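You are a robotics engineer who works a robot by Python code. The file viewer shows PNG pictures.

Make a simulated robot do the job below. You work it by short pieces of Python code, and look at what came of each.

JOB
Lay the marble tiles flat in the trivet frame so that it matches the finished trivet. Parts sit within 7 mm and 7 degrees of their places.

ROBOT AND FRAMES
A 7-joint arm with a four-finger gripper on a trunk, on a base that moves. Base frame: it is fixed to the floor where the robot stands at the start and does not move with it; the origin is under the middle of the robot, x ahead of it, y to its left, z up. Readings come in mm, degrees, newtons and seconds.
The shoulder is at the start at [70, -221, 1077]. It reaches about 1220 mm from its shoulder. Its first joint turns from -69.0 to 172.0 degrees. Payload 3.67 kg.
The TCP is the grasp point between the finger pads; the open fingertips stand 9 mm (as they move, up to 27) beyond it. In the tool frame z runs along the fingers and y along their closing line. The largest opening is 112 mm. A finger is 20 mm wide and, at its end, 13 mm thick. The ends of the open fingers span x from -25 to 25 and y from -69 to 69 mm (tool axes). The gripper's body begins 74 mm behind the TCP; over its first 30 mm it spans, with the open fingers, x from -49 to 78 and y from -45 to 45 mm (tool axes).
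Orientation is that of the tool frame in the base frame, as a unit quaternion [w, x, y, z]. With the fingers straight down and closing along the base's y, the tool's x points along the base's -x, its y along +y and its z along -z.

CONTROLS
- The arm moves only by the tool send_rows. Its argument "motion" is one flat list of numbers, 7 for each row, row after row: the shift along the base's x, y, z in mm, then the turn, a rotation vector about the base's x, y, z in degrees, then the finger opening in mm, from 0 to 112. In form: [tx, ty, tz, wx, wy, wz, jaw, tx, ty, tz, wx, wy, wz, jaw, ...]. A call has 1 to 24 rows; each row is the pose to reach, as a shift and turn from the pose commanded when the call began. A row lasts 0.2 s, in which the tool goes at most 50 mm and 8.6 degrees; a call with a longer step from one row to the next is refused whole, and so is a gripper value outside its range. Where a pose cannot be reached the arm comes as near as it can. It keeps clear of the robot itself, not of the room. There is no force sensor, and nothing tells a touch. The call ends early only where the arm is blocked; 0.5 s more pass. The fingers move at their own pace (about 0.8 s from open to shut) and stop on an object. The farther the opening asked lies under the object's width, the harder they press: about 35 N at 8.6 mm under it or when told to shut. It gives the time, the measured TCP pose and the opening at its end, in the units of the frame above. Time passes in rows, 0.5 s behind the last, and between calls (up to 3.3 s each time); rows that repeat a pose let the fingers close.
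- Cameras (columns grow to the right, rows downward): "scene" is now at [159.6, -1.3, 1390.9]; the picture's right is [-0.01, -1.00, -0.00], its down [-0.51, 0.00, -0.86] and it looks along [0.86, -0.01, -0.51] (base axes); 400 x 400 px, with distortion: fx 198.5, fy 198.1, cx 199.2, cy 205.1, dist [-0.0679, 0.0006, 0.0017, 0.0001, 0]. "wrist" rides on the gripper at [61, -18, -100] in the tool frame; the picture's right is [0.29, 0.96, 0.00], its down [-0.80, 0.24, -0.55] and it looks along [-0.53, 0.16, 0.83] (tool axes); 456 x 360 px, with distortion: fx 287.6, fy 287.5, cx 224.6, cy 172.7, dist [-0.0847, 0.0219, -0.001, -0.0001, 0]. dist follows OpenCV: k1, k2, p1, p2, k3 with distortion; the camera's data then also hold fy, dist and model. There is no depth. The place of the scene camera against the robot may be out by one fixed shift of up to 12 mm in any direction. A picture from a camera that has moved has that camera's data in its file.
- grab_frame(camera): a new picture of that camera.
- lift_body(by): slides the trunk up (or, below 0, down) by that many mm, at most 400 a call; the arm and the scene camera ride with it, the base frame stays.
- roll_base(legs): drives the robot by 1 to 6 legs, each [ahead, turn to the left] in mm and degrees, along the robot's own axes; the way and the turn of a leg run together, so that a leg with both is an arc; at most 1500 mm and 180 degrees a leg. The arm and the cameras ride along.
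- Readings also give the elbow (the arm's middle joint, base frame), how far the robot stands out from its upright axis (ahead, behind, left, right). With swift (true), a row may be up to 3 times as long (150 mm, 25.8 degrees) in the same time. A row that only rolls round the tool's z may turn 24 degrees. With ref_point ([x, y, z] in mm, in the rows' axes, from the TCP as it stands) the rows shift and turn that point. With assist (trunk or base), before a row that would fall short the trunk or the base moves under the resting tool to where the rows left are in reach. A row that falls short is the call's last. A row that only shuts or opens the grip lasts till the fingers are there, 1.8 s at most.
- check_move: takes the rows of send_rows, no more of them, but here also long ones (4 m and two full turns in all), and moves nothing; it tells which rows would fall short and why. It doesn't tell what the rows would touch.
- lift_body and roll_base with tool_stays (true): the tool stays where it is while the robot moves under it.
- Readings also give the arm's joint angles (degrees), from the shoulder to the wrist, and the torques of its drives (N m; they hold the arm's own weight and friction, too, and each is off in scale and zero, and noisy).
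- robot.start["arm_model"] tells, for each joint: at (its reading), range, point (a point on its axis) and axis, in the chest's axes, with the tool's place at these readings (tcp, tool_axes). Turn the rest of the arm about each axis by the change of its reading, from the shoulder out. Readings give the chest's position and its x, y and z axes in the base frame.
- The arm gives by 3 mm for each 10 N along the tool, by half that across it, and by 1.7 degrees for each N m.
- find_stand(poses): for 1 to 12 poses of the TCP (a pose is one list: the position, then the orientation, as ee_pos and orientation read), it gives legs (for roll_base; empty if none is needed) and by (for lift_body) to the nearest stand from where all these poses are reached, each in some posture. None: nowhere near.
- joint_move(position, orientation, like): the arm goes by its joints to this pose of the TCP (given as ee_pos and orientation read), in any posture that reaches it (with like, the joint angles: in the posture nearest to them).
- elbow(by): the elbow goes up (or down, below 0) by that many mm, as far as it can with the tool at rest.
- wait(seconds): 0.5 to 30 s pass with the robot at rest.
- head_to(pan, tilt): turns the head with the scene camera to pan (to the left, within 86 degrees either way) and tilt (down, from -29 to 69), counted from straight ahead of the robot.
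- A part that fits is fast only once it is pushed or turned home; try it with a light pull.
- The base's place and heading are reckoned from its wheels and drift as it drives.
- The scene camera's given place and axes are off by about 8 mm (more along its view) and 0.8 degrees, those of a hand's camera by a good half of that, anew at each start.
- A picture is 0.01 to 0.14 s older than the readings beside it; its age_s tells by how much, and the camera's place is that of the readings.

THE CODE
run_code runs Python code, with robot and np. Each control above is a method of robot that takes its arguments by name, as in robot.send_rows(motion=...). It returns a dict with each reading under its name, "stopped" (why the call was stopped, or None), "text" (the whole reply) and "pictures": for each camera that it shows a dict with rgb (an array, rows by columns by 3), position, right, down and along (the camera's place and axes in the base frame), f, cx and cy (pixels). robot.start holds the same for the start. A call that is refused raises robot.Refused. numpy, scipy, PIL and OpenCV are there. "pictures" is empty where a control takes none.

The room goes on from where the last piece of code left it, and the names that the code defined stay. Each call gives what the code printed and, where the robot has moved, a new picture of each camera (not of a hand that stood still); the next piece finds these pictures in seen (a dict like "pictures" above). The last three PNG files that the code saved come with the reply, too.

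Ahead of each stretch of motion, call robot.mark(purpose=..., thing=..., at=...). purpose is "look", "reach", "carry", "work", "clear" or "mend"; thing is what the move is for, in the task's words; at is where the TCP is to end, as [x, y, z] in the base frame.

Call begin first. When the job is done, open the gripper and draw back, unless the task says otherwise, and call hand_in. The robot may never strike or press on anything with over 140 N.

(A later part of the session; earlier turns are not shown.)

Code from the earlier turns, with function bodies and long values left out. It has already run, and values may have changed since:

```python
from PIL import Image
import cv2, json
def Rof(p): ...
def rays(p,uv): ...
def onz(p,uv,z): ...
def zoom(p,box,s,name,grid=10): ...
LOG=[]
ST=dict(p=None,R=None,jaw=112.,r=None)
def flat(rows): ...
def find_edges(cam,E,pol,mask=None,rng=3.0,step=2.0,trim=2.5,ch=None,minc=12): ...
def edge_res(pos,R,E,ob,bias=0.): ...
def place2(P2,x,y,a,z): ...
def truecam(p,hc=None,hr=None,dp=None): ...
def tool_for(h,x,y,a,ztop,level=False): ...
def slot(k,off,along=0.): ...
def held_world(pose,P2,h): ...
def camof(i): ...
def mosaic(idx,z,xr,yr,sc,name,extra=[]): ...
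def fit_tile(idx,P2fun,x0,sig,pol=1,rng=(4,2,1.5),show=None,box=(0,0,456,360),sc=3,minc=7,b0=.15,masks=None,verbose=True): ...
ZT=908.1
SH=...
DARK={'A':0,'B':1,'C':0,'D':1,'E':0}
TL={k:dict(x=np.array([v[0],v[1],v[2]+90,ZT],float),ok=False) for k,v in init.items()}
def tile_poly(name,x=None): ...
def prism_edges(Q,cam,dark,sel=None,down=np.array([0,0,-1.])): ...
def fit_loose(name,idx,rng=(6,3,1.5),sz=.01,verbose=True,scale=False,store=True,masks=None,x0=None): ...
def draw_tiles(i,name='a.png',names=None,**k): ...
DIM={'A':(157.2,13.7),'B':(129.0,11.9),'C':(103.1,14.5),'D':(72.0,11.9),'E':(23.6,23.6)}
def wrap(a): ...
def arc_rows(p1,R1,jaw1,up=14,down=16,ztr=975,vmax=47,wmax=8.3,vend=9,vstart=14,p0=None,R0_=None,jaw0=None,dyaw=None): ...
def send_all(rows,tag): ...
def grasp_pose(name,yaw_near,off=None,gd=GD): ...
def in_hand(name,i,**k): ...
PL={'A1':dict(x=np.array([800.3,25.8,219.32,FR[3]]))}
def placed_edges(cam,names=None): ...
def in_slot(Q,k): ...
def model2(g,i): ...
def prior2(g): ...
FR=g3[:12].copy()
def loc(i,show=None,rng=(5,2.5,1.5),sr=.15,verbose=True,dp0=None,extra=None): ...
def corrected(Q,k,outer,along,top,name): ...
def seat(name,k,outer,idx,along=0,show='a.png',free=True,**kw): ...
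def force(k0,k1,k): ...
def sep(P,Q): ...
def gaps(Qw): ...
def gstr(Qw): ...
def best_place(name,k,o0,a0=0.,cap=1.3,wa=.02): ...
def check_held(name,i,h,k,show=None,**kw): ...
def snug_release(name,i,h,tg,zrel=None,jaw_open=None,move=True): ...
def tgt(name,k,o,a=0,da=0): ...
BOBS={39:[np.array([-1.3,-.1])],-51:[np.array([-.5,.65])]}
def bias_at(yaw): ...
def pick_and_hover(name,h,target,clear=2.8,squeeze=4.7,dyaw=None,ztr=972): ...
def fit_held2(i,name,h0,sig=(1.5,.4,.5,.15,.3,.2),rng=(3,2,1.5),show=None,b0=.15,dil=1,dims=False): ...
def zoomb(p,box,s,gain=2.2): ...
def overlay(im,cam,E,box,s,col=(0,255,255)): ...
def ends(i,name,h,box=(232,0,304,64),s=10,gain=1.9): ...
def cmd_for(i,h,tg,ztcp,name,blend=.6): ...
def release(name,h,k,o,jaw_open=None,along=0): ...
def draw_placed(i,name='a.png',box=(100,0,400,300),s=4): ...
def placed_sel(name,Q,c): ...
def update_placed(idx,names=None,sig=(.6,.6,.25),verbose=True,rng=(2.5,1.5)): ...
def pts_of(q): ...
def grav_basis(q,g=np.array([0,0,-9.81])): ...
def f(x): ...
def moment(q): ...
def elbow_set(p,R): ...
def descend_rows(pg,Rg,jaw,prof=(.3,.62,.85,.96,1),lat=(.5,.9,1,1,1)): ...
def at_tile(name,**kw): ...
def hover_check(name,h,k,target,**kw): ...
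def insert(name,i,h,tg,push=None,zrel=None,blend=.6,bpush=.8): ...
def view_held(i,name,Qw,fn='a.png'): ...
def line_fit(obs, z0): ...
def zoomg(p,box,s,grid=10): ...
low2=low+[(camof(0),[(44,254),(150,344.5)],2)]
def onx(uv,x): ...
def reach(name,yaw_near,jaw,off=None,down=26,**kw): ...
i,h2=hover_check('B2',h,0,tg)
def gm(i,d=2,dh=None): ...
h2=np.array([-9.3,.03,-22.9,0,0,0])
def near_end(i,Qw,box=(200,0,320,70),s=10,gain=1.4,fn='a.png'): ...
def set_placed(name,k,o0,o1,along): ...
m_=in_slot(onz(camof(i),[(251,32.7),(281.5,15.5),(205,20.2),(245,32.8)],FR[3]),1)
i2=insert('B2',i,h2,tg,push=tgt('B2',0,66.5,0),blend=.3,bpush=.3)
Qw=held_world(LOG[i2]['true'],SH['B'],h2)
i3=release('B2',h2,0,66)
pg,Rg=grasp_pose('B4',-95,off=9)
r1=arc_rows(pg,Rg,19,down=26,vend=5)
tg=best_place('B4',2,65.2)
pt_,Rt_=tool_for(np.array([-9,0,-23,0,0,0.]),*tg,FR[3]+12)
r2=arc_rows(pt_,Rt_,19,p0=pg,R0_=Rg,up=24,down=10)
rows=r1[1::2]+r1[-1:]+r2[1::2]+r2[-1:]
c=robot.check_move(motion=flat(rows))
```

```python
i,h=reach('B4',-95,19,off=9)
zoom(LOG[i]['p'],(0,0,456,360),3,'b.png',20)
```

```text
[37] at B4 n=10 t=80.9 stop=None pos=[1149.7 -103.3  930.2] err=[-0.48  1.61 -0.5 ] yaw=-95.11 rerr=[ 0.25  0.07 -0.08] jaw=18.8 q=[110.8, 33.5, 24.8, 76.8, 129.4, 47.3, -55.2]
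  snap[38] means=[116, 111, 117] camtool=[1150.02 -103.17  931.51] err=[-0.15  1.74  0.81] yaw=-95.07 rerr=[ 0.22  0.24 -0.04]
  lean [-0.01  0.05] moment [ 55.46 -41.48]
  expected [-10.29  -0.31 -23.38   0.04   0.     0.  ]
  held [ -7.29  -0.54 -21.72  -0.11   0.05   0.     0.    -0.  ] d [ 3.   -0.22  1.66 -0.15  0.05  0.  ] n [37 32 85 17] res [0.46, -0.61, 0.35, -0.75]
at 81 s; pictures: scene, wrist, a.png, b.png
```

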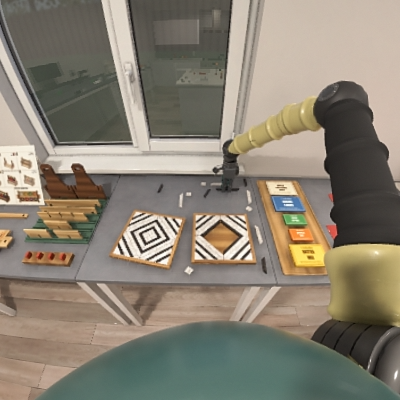

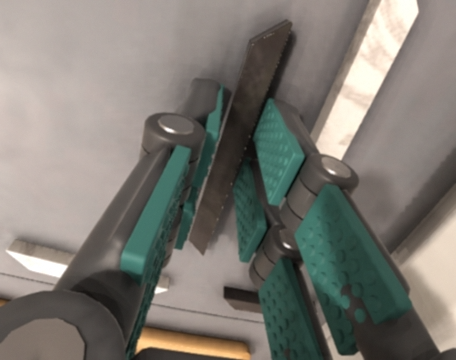

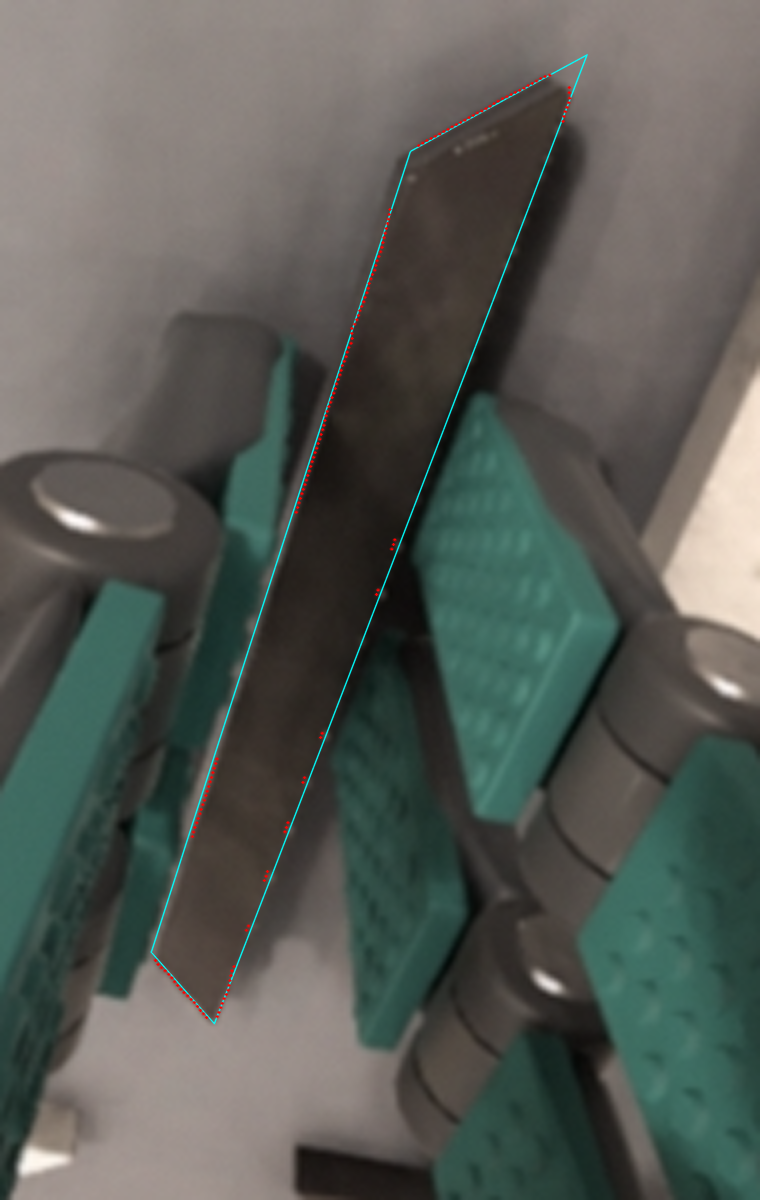

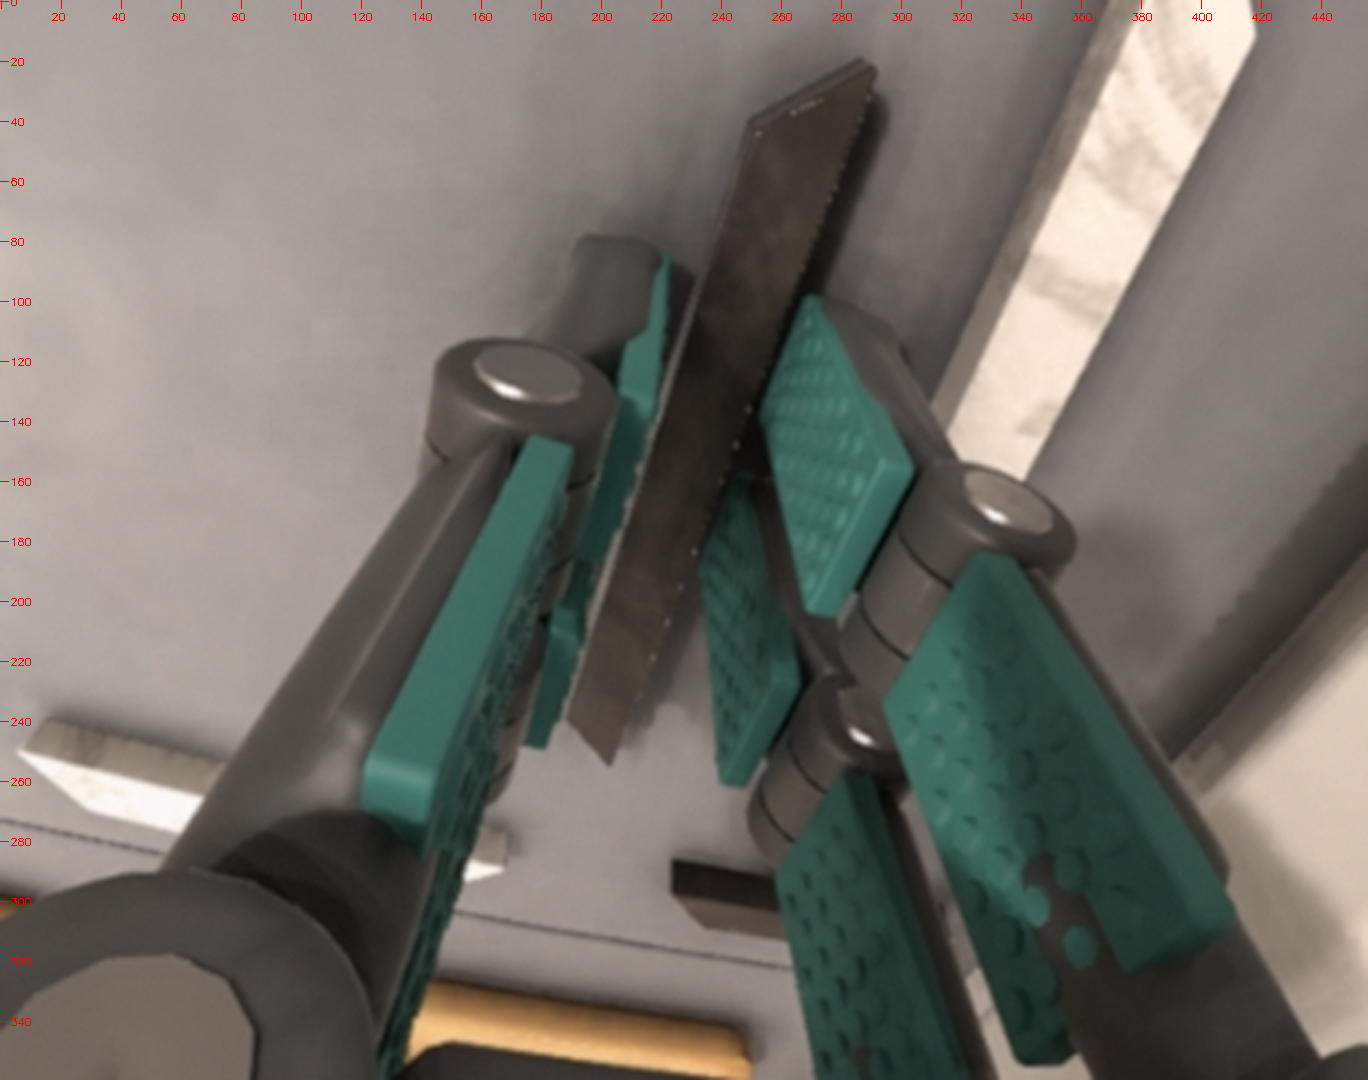

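```python
h=np.array([-9.5,0.03,-22.9,0,0,0])
i=pick_and_hover('B4',h,tg)
ca_=np.array(ST['r']['chest axes']); print('  lean',np.degrees(ca_[:2,2]))
pose=loc(i); hf=fit_held2(i,'B4',h); update_placed([i],['A1','A2','A4','B3','B1','B2'])
Qw=held_world(pose,SH['B'],h); print(in_slot(Qw,2).round(2).tolist(),gstr(Qw))
view_held(i,'B4',Qw,'b.png'); near_end(i,Qw)
```

```text
[38] over slot B4 n=21 t=85.6 stop=None pos=[803.1  10.  953.2] err=[1.42 0.83 2.53] yaw=38.90 rerr=[-0.03 -0.25 -0.22] jaw=12.1 q=[123.3, 36.3, 24.0, 128.8, 85.1, 39.7, -127.0]
  snap[39] means=[115, 120, 119] camtool=[801.22  11.5  951.19] err=[-0.47  2.33  0.53] yaw=39.00 rerr=[-0.1  -0.14 -0.12]
  lean [-0.02  0.03]
  loc[39] dp=[ 0.08 -1.51  0.47 -0.03 -0.03 -0.15  0.21] n=578 med=0.052 sd=[0.1  0.11 0.15 0.05] true-cmd=[-0.38  0.82  1.  ] rot-cmd=[-0.13 -0.17 -0.27]
  held [ -9.06   0.01 -22.5   -0.1   -0.05  -0.01   0.     0.  ] d [ 0.44 -0.02  0.4  -0.1  -0.05 -0.01] n [128  37  41   7] res [-0.02, -0.11, -0.4, -0.12]
  A1 k2 outer 79.39 79.93 along -0.25 moved [-0.14  0.16 -0.02] n [[63, 10, 0, 9]]
  A2 k3 outer 79.99 79.69 along -0.08 moved [ 0.27  0.43 -0.09] n [[0, 0, 8, 5]]
  A4 k1 outer 80.46 80.10 along 0.06 moved [0.2  0.16 0.14] n [[27, 8, 52]]
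  B3 k3 outer 65.63 65.92 along 0.09 moved [0.46 0.45 0.02] n [[35, 10]]
  B1 k1 outer 66.31 65.49 along 0.94 moved [0.12 0.1  0.06] n [[0, 0, 53, 54]]
  B2 k0 outer 66.24 65.83 along 0.10 moved [-0.13  0.16  0.02] n [[25]]
[[64.39, -64.74, 12.44], [65.39, 64.26, 12.32], [53.4, 52.45, 12.38], [52.58, -52.75, 12.48]] {'A1': 0.79, 'A2': 2.0, 'A4': 1.69, 'B1': -0.2, 'B3': 1.57}
at 86 s; pictures: scene, wrist, b.png, a.png
```

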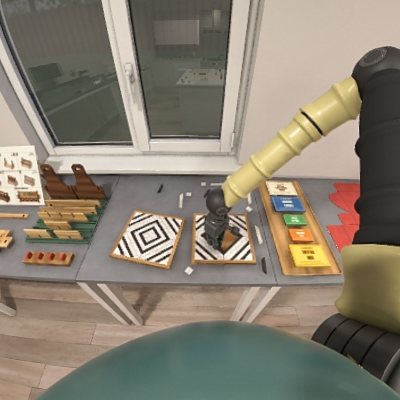

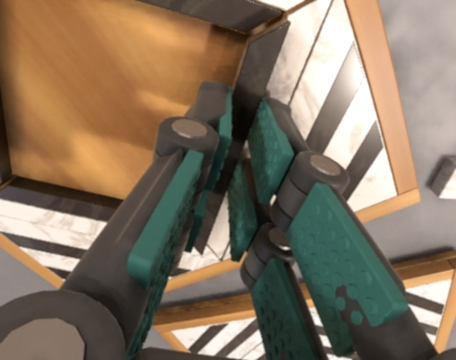

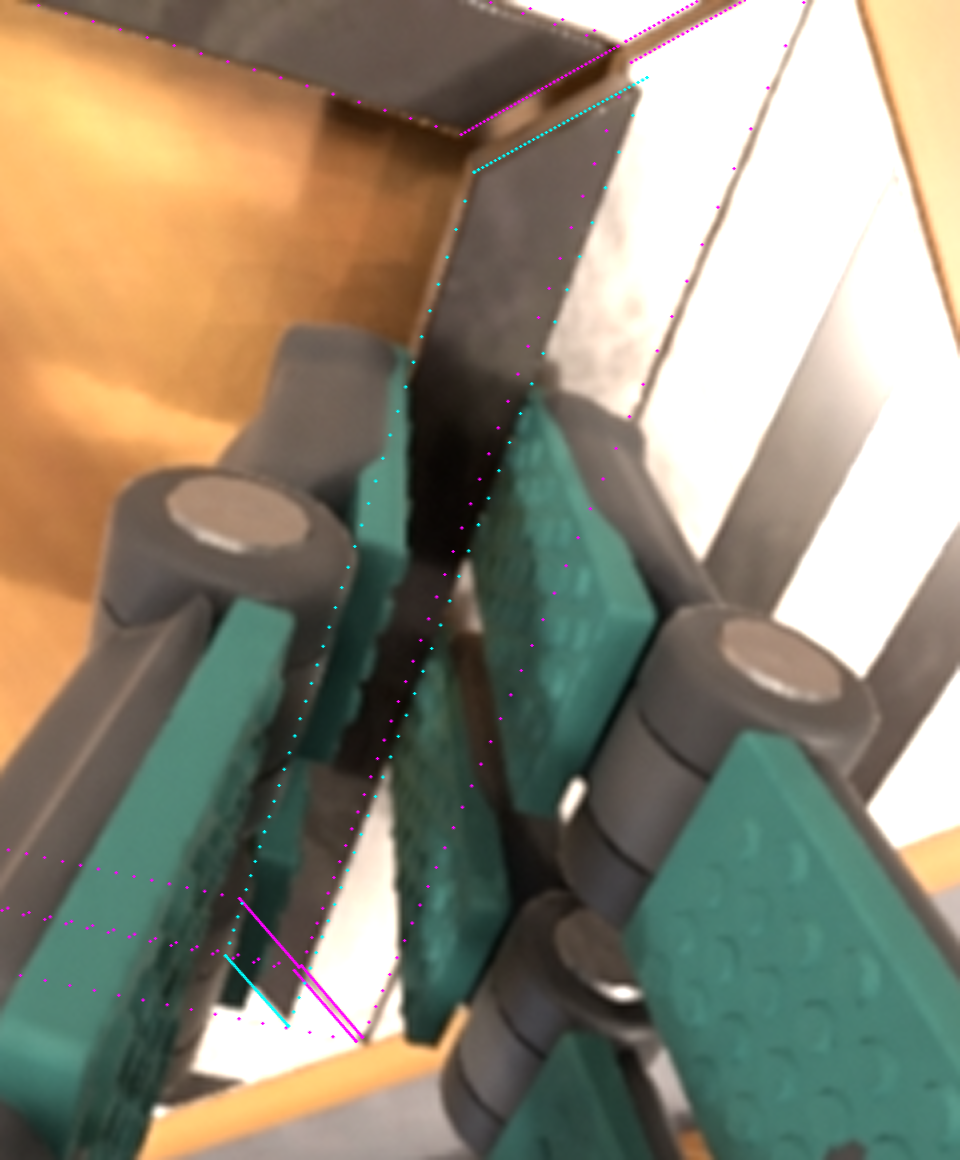

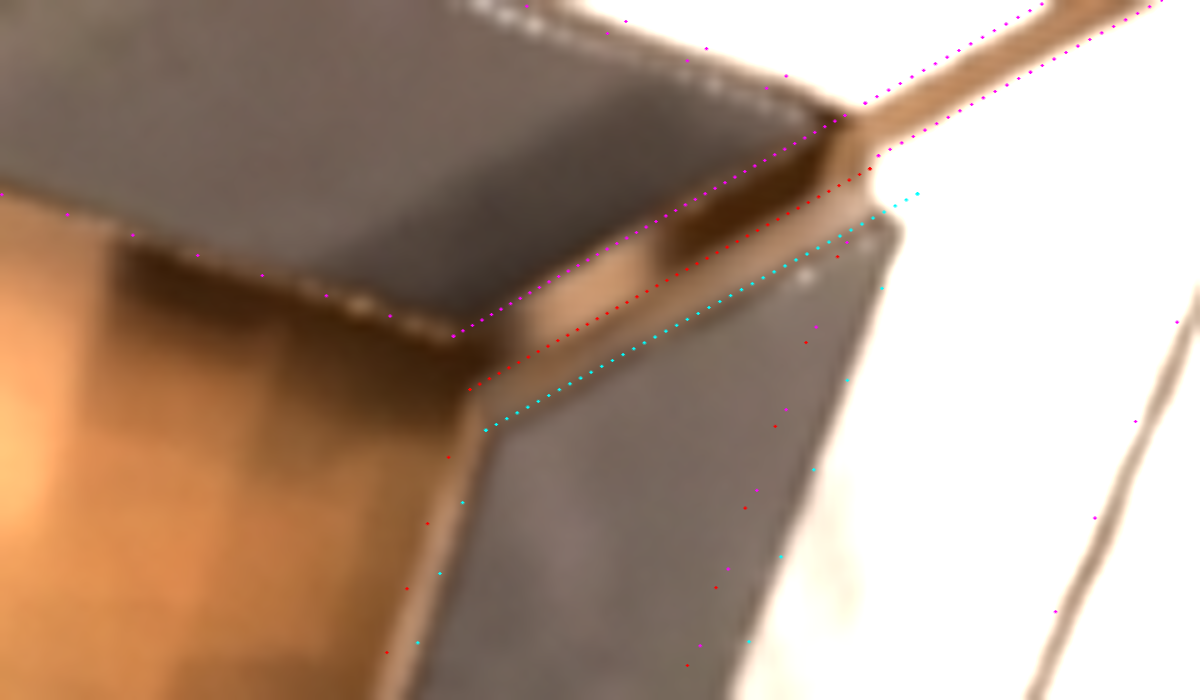

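```python
BOBS[39]=[np.array([-.6,.6])]
def bias_at(yaw):
    for k,v in BOBS.items():
        if abs(wrap(k-yaw))<10: return np.r_[np.mean(v,0),.7]
    return np.array([-.5,.9,.7])
h2=np.array([-9.4,.03,-22.8,-.03,0,0])
tg=best_place('B4',2,65.2)
i2=insert('B4',i,h2,tg,push=tgt('B4',2,66.5,.4),blend=.4,bpush=.4)
h3,Qw=check_held('B4',i2,h2,2); Qw=held_world(LOG[i2]['true'],SH['B'],h2); print(in_slot(Qw,2).round(2).tolist()); view_held(i2,'B4',Qw)
```

```text
best B4 [65.14  0.72 -0.2 ] {'A1': 0.83, 'A2': 1.06, 'A4': 2.63, 'B1': 0.84, 'B3': 0.95}
  insert [[-0.61, -0.32, -1.38], [-0.61, -0.32, -3.38], [-0.61, -0.32, -5.88], [-1.2, 0.91, -5.88]]
[39] in B4 n=4 t=86.6 stop=None pos=[801.6  11.2 944.9] err=[1.11 1.12 0.11] yaw=39.41 rerr=[-0.07 -0.15 -0.08] jaw=12.1 q=[122.5, 36.0, 24.0, 128.6, 84.2, 39.4, -126.6]
  snap[40] means=[118, 108, 122] camtool=[801.14  10.7  944.66] err=[ 0.65  0.62 -0.13] yaw=39.36 rerr=[ 0.06 -0.17 -0.13]
  loc[40] dp=[-0.88 -0.3   0.84 -0.07 -0.04 -0.05  0.2 ] n=584 med=0.063 sd=[0.1  0.11 0.15 0.05] true-cmd=[-0.23  0.33  0.71] rot-cmd=[-0.01 -0.21 -0.18]
  held [ -9.1    0.   -22.49  -0.1   -0.05  -0.01   0.     0.  ] d [ 0.3  -0.03  0.31 -0.07 -0.05 -0.01] n [131  23  40   7] res [-0.02, -0.15, -0.49, -0.04]
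[[65.9, -63.8, 6.77], [66.11, 65.2, 6.53], [54.19, 53.32, 6.58], [54.02, -51.88, 6.77]] {'A1': -0.15, 'A2': 1.53, 'A4': 2.63, 'B1': 1.53, 'B3': 1.5} tcp z 945.5
[[65.95, -64.09, 6.51], [66.0, 64.91, 6.17], [54.09, 53.02, 6.23], [54.06, -52.18, 6.51]]
at 87 s; pictures: scene, wrist, a.png
```

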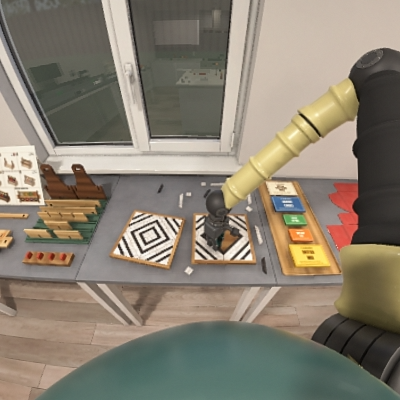

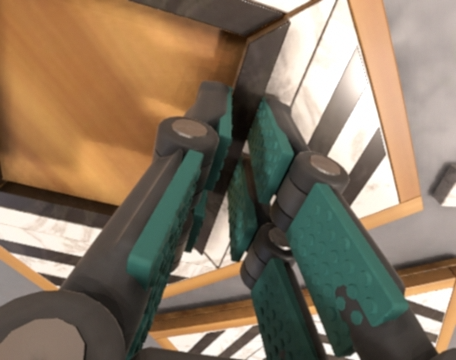

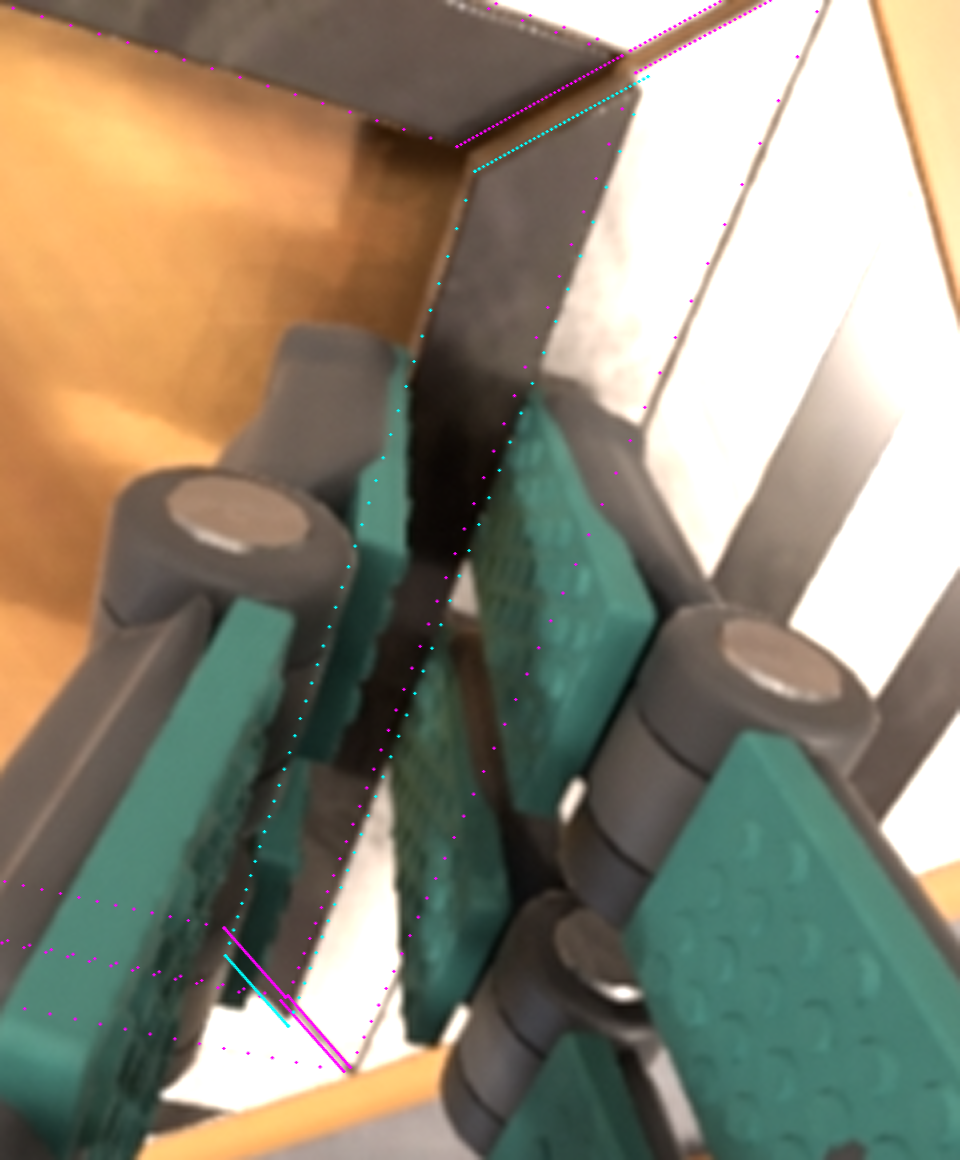

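```python
BOBS[39]=[np.array([-.35,.45])]
i3=release('B4',h2,2,66)
update_placed([i3],['A1','B4','B1','B2','B3']); draw_placed(i3)
for nme,v in [('C3',[29,30,38]),('C2',[29,38]),('D3',[38])]: fit_loose(nme,v,rng=(8,4,2,1.5))
draw_tiles(38,'b.png',names=[n for n in TL if not TL[n].get('gone')])
```

```text
[40] open B4 n=1 t=87.2 stop=None pos=[802.1  12.4 944.8] err=[1.61 2.32 0.01] yaw=39.41 rerr=[-0.07 -0.15 -0.08] jaw=18.8 q=[122.5, 35.9, 24.0, 128.6, 84.3, 39.3, -126.6]
  snap[41] means=[120, 111, 117] camtool=[801.07  12.35 945.7 ] err=[0.58 2.27 0.91] yaw=39.42 rerr=[ 0.01 -0.16 -0.08]
  loc[41] dp=[-0.43 -0.96 -0.55 -0.07 -0.02 -0.09  0.19] n=583 med=0.057 sd=[0.1  0.11 0.14 0.05] true-cmd=[0.15 1.31 0.37] rot-cmd=[-0.07 -0.18 -0.17]
  A1 k2 outer 80.07 80.30 along -0.12 moved [-0.42  0.33  0.11] n [[71, 10, 122, 10]]
  B4 k2 outer 66.17 66.17 along 0.41 moved [-0.12  0.15  0.02] n [[30]]
  B1 k1 outer 66.35 65.46 along 0.94 moved [0.   0.   0.03] n [[52, 49]]
  B3 k3 outer 65.65 65.89 along 0.09 moved [0.   0.   0.02] n [[43]]
  C3 [1080.46 -213.06  173.47  908.1    -0.     -0.  ] n [31, 101, 83] med 0.48 sd [0.23 0.08 0.14 0.01]
  C2 [1195.17  -74.24  267.59  908.1    -0.      0.02] n [172, 205] med 0.7 sd [0.03 0.14 0.09 0.01]
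  D3 [1205.12 -225.76  175.26  908.1    -0.     -0.  ] n [66] med 0.19 sd [0.42 0.38 1.11 0.01]
at 87 s; pictures: scene, wrist, a.png, b.png
```

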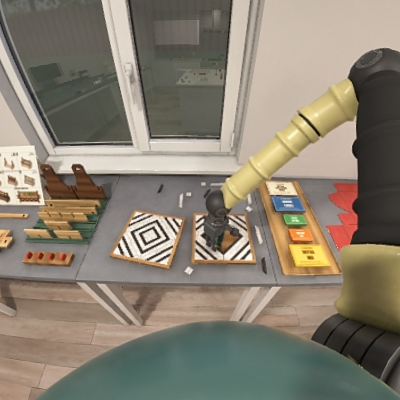

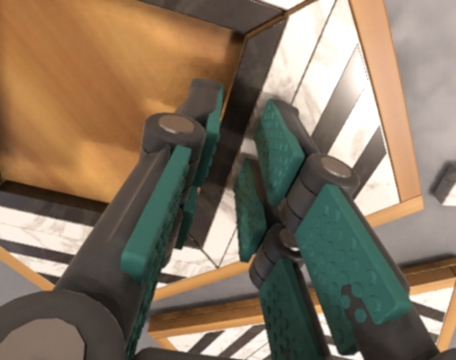

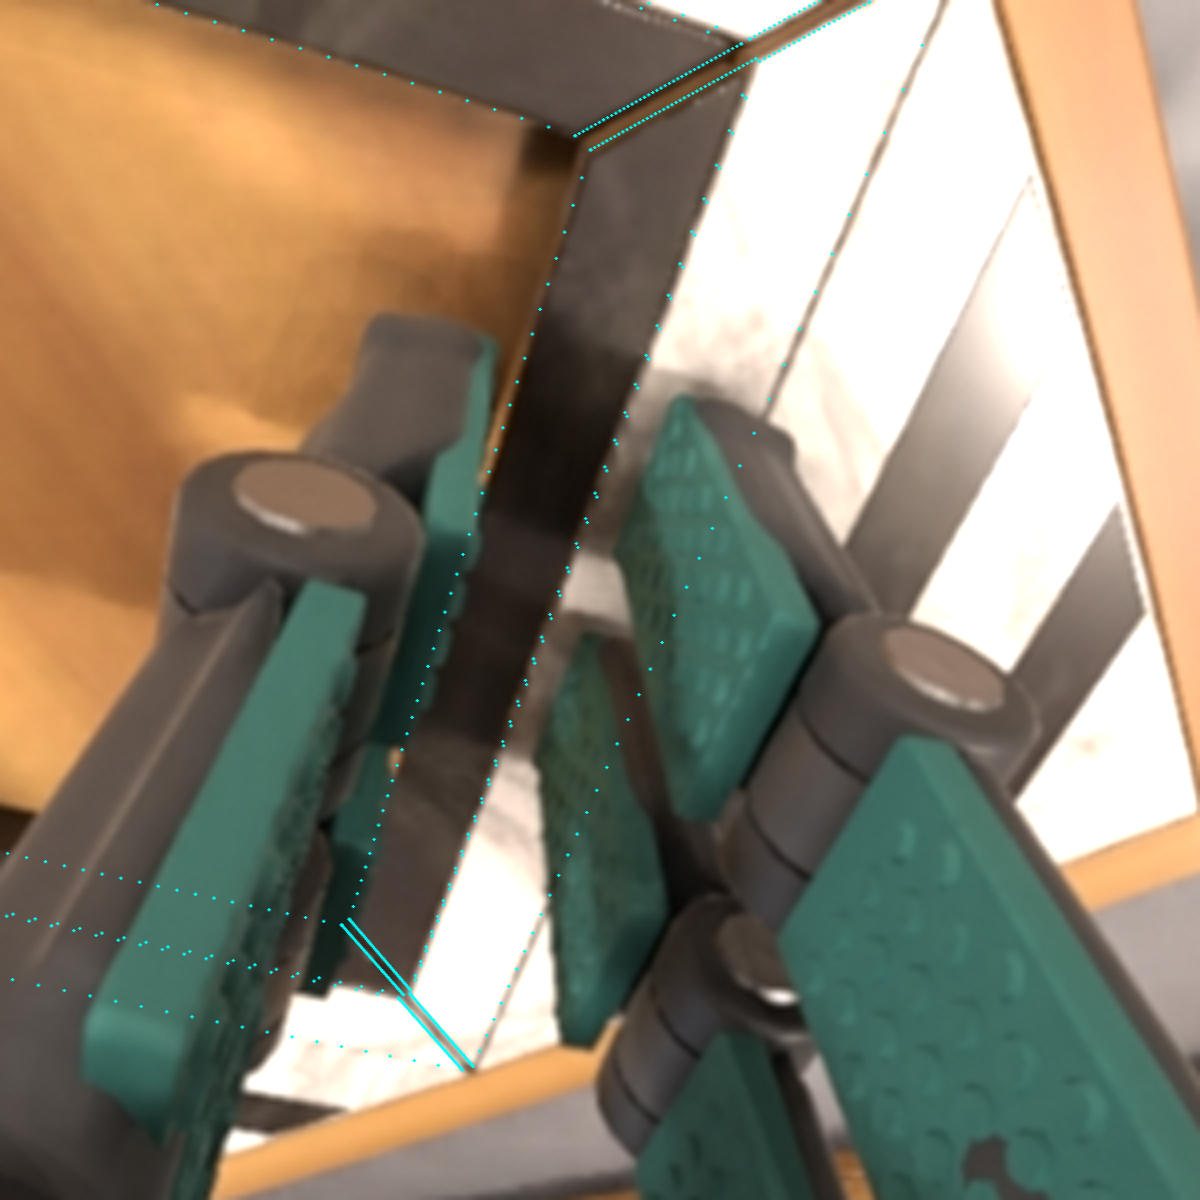

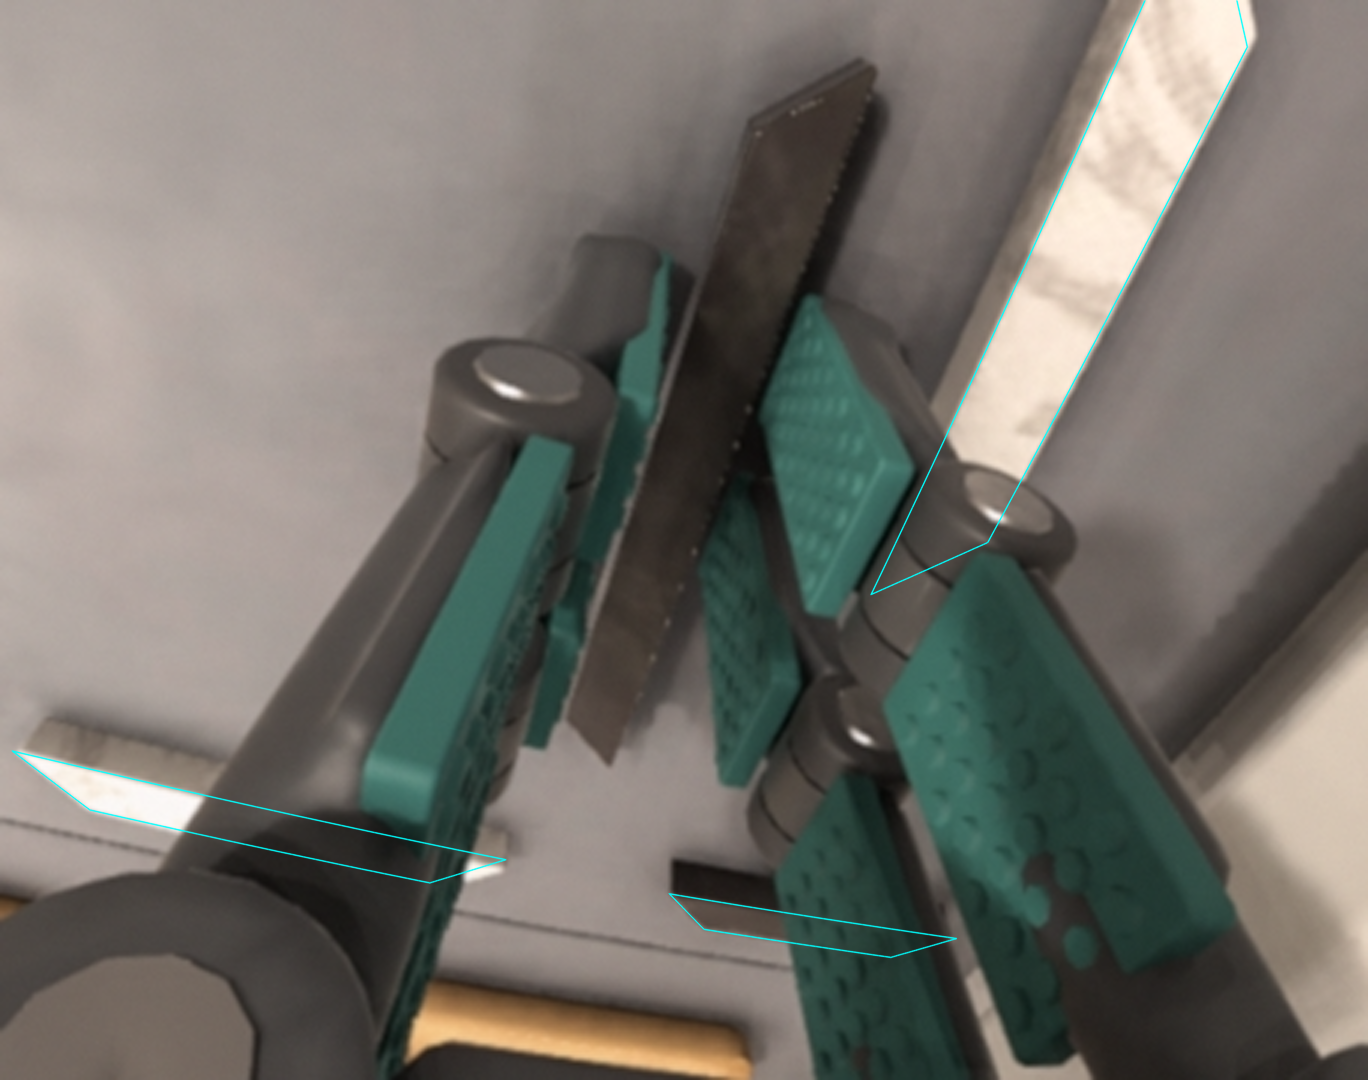

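```python
def joint_map(views,names=None,rngs=(5,2.5,1.5),verbose=True):
    names=names or [n for n in TL if not TL[n].get('gone')]
    fixed={i:(LOG[i].get('obs') is not None and len(LOG[i]['obs']['i'])>350) for i in views}
    dp0={i:(LOG[i]['dp'].copy() if LOG[i].get('dp') is not None else np.zeros(6)) for i in views}
    x0=np.concatenate([TL[n]['x'][:3] for n in names]); nt=len(x0); x=np.r_[x0,np.concatenate([dp0[i] for i in views])]
    pm=np.concatenate([dp0[i] if fixed[i] else np.zeros(6) for i in views]); ps=np.concatenate([[.25]*3+[.08]*3 if fixed[i] else [.8]*3+[.15]*3 for i in views])
    ms={i:gm(i,3) for i in views}
    for rg in rngs:
        O=[]
        for v,i in enumerate(views):
            c=truecam(LOG[i]['p'],dp=x[nt+6*v:nt+6*v+6])
            for t,n in enumerate(names):
                Q=place2(SH[n[0]],*x[3*t:3*t+3],ZT); E,pol,w,sel=prism_edges(Q,c,DARK[n[0]])
                ob=find_edges(c,E,pol,ms[i],rng=rg,minc=5,step=2.5,trim=2)
                if len(ob['i'])>5: ob['w']=np.sqrt(ob['w'])*w[ob['i']]*(.6 if DARK[n[0]] else 1); O.append((v,t,sel,ob))
        for it in range(4):
            H=np.zeros((len(x),len(x))); b=np.zeros(len(x)); med=[]
            for v,t,sel,ob in O:
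                n=names[t]; idx=np.r_[3*t:3*t+3,nt+6*v:nt+6*v+6]
                def f(z):
                    c=truecam(LOG[views[v]]['p'],dp=z[3:]); return edge_res(c['position'],Rof(c),prism_edges(place2(SH[n[0]],*z[:3],ZT),c,DARK[n[0]],sel)[0],ob,.2)*ob['w']
                r0=f(x[idx]); J=np.array([(f(x[idx]+1e-3*e)-r0)/1e-3 for e in np.eye(9)]).T; w=1/(1+(r0/.4)**2)*.5
                H[np.ix_(idx,idx)]+=J.T@(J*w[:,None]); b[idx]+=J.T@(w*r0); med.append(np.median(np.abs(r0)))
            pw=np.r_[np.full(nt,.05),.6/ps]**2; H+=np.diag(pw); b+=pw*(x-np.r_[x0,pm]); x=x-np.linalg.solve(H,b)
    sd=np.sqrt(np.diag(np.linalg.inv(H)))*.6
    for t,n in enumerate(names):
        TL[n]['x'][:3]=x[3*t:3*t+3]
        if verbose: print(n,x[3*t:3*t+3],'moved',x[3*t:3*t+3]-x0[3*t:3*t+3],'sd',sd[3*t:3*t+3],[(views[o[0]],len(o[3]['i']),round(m_,1)) for o,m_ in zip(O,map(float,med)) if o[1]==t])
    for v,i in enumerate(views):
        if not fixed[i]: LOG[i]['dp']=x[nt+6*v:nt+6*v+6].copy()
joint_map([0,2,3,4,5,6,7,9,15,16,18,19,20,22,23,27,28,29,30,31,33,34,35,37,38])
zoom(LOG[38]['p'],(376,150,456,300),6,'a.png',10); zoom(LOG[34]['p'],(376,150,456,300),6,'b.png',10)
```

```text
C1 [1082.67  138.97   -3.99] moved [-0.33  0.15  0.36] sd [0.27 0.24 0.14] [(0, 36, 0.1), (2, 51, 0.1), (3, 16, 0.2), (9, 120, 0.2), (15, 46, 0.1), (23, 72, 0.1), (28, 45, 0.1), (34, 101, 0.2)]
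C2 [1193.57  -73.42  267.51] moved [-1.6   0.82 -0.07] sd [0.34 0.32 0.14] [(9, 37, 0.1), (27, 66, 0.2), (29, 103, 0.2), (30, 63, 0.1), (38, 127, 0.2)]
C3 [1080.03 -213.52  171.22] moved [-0.43 -0.45 -2.25] sd [0.43 0.38 0.28] [(27, 62, 0.1), (29, 29, 0.1), (30, 59, 0.1), (38, 57, 0.1)]
C4 [ 845.2  -194.29  177.41] moved [-0.53  0.04  0.19] sd [0.26 0.21 0.22] [(16, 18, 0.1), (18, 25, 0.1), (31, 24, 0.1), (33, 26, 0.1), (35, 29, 0.1), (37, 39, 0.2)]
D1 [1191.35  244.78  162.84] moved [-0.05  0.28 -1.46] sd [0.66 0.46 1.14] [(0, 25, 0.1), (2, 22, 0.0), (9, 27, 0.1), (23, 30, 0.2), (34, 26, 0.1)]
D2 [1127.8     2.52  -31.38] moved [-0.02  0.04 -0.69] sd [0.35 0.27 0.42] [(3, 115, 0.1), (4, 83, 0.1), (5, 102, 0.1), (9, 66, 0.2), (16, 8, 0.1), (29, 22, 0.1), (31, 9, 0.2)]
D3 [1203.88 -224.07  175.64] moved [-1.24  1.69  0.38] sd [1.23 1.38 3.22] [(38, 39, 0.1)]
D4 [ 702.27 -174.24   -9.85] moved [-0.14 -0.37  0.83] sd [0.52 0.54 0.99] [(16, 39, 0.1), (18, 31, 0.1), (19, 85, 0.1)]
E1 [1125.33   97.97   83.4 ] moved [-0.16  0.05  0.36] sd [0.25 0.26 0.81] [(2, 18, 0.1), (3, 6, 0.1), (5, 25, 0.1), (15, 11, 0.1), (20, 18, 0.1), (22, 16, 0.1), (28, 18, 0.1), (34, 28, 0.1)]
E2 [1202.78   13.48   77.54] moved [-0.02 -0.51 -0.01] sd [0.51 0.75 1.67] [(34, 35, 0.1)]
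E3 [ 998.85 -189.88  131.09] moved [-0.03  0.24  0.31] sd [0.34 0.34 0.49] [(16, 10, 0.1), (27, 55, 0.1), (29, 36, 0.1), (30, 55, 0.1), (31, 16, 0.2), (33, 11, 0.2)]
E4 [704.57 119.29 141.25] moved [-0.38  0.2  -0.01] sd [0.22 0.28 0.66] [(0, 30, 0.1), (3, 10, 0.1), (5, 7, 0.2), (6, 42, 0.1), (7, 32, 0.1)]
at 87 s; pictures: a.png, b.png
```

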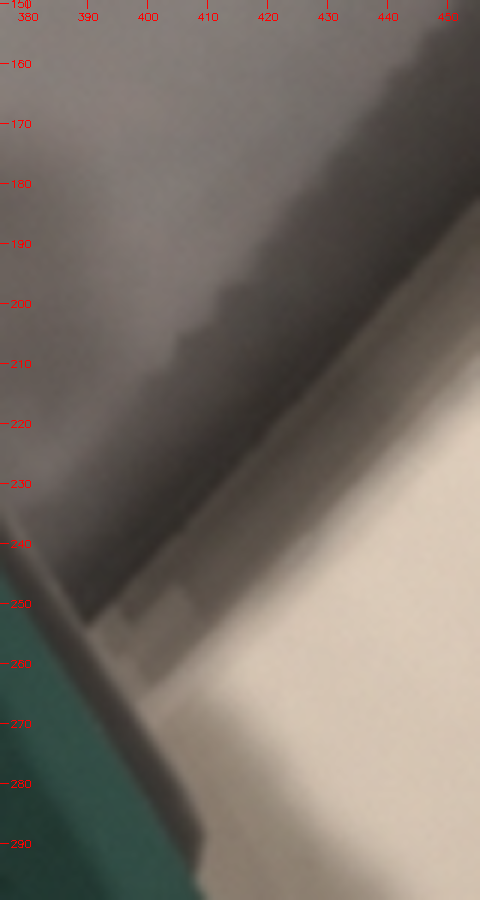

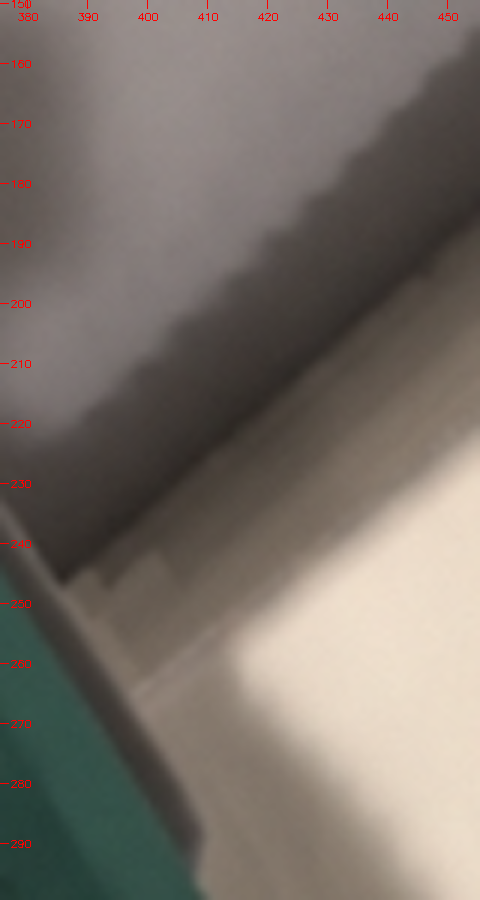

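```python
import inspect
o2=[(camof(38),[(399,267),(455,211)],1),(camof(34),[(398,265),(455,221)],1)]
x,res=line_fit(low2+o2,950); print(x,np.round(res,1))
x2,res=line_fit(low2,950); print(x2,np.round(res,1))
for i in (34,38): print(i,LOG[i]['tag'],camof(i)['position'])
p=robot.grab_frame(camera='scene')['pictures']['scene']
Image.fromarray(cv2.resize(p['rgb'],None,fx=2.5,fy=2.5,interpolation=cv2.INTER_CUBIC)).save('a.png')
Image.fromarray(cv2.resize(LOG[38]['p']['rgb'],None,fx=2,fy=2,interpolation=cv2.INTER_CUBIC)).save('b.png')
Image.fromarray(cv2.resize(LOG[41]['p']['rgb'],None,fx=2,fy=2,interpolation=cv2.INTER_CUBIC)).save('c.png')
```

```text
[1233.78    0.1   948.59] [ 1.2  0.4 -2.4 -2.6  0.5 -0.8  2.4  2.2  0.7  0.1 -1.5 -1.1 -0.8 -0.4 -0.1  1.4]
[1233.88    0.1   948.53] [ 0.8  0.2 -2.6 -2.8  0.8 -0.5  2.2  1.9  1.   0.5 -1.1 -0.3]
34 at B2 [1153.89  224.6  1019.54]
38 at B4 [1135.58  -44.26 1018.61]
at 87 s; pictures: a.png, b.png, c.png
```

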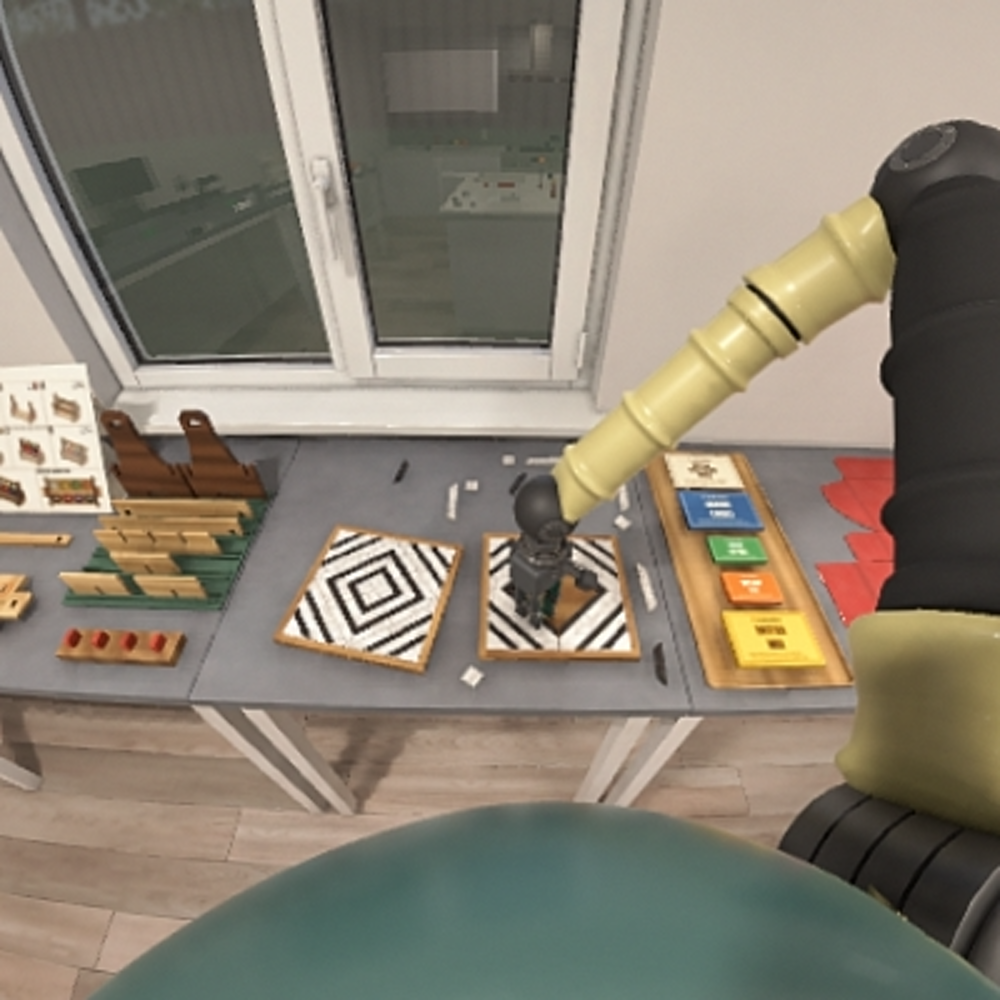

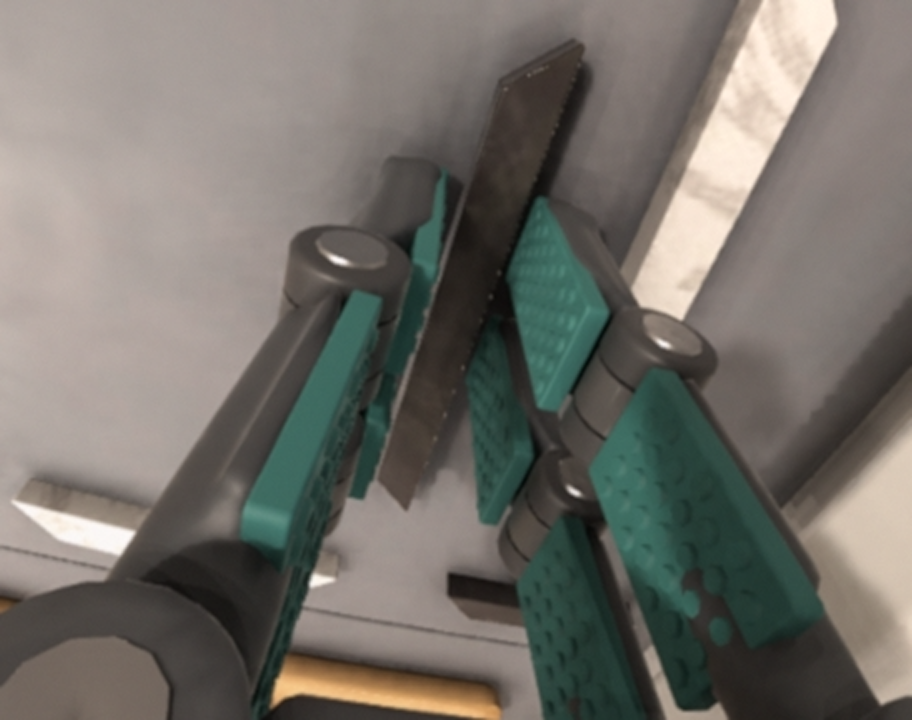

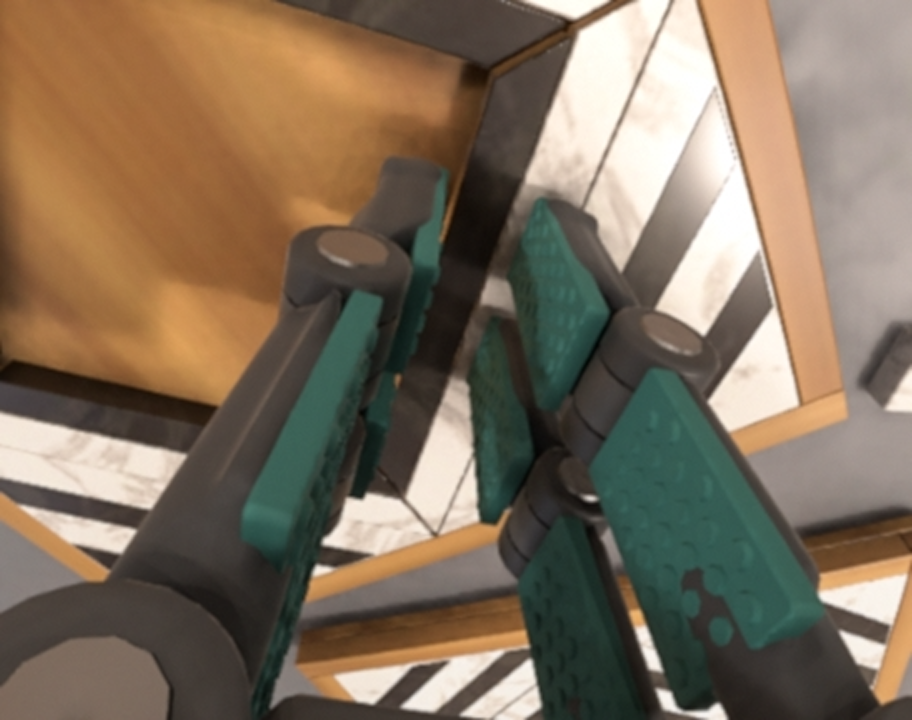

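```python
def hit(c,uv,z):
    d=rays(c,uv); o=c['position']; return o+d*((z-o[2])/d[:,2])[:,None]
ps=robot.grab_frame(camera='scene')['pictures']['scene']
zoom(ps,(220,165,300,285),9,'a.png')
c=camof(38)
for z in (899,915,925): print(z,hit(c,[(140,330),(248,343),(0,299)],z).round(1).tolist())
print([ (i,LOG[i]['tag']) for i in range(len(LOG))])
zoom(LOG[38]['p'],(0,230,300,360),4,'b.png')
```

```text
899 [[1113.2, -292.2, 899.0], [1206.5, -294.1, 899.0], [1002.8, -275.0, 899.0]]
915 [[1116.2, -259.0, 915.0], [1197.0, -260.7, 915.0], [1020.5, -244.1, 915.0]]
925 [[1118.1, -238.3, 925.0], [1191.1, -239.8, 925.0], [1031.6, -224.8, 925.0]]
[(0, 'W1'), (1, 'W1b'), (2, 'over frame'), (3, 'hover 1'), (4, 'down 1'), (5, 'lift 1'), (6, 'over slot 1'), (7, 'in 1'), (8, 'open 1'), (9, 'at A3'), (10, 'over slot A3'), (11, 'in A3'), (12, 'in A3 again'), (13, 'snug A3'), (14, 'open A3'), (15, 'at A2'), (16, 'over slot A2'), (17, 'in A2'), (18, 'open A2'), (19, 'at A4'), (20, 'over slot A4'), (21, 'in A4'), (22, 'open A4'), (23, 'at B1'), (24, 'over slot B1'), (25, 'in B1'), (26, 'open B1'), (27, 'at B3'), (28, 'before roll'), (29, 'after roll'), (30, 'at B3'), (31, 'over slot B3'), (32, 'in B3'), (33, 'open B3'), (34, 'at B2'), (35, 'over slot B2'), (36, 'in B2'), (37, 'open B2'), (38, 'at B4'), (39, 'over slot B4'), (40, 'in B4'), (41, 'open B4')]
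at 87 s; pictures: a.png, b.png
```

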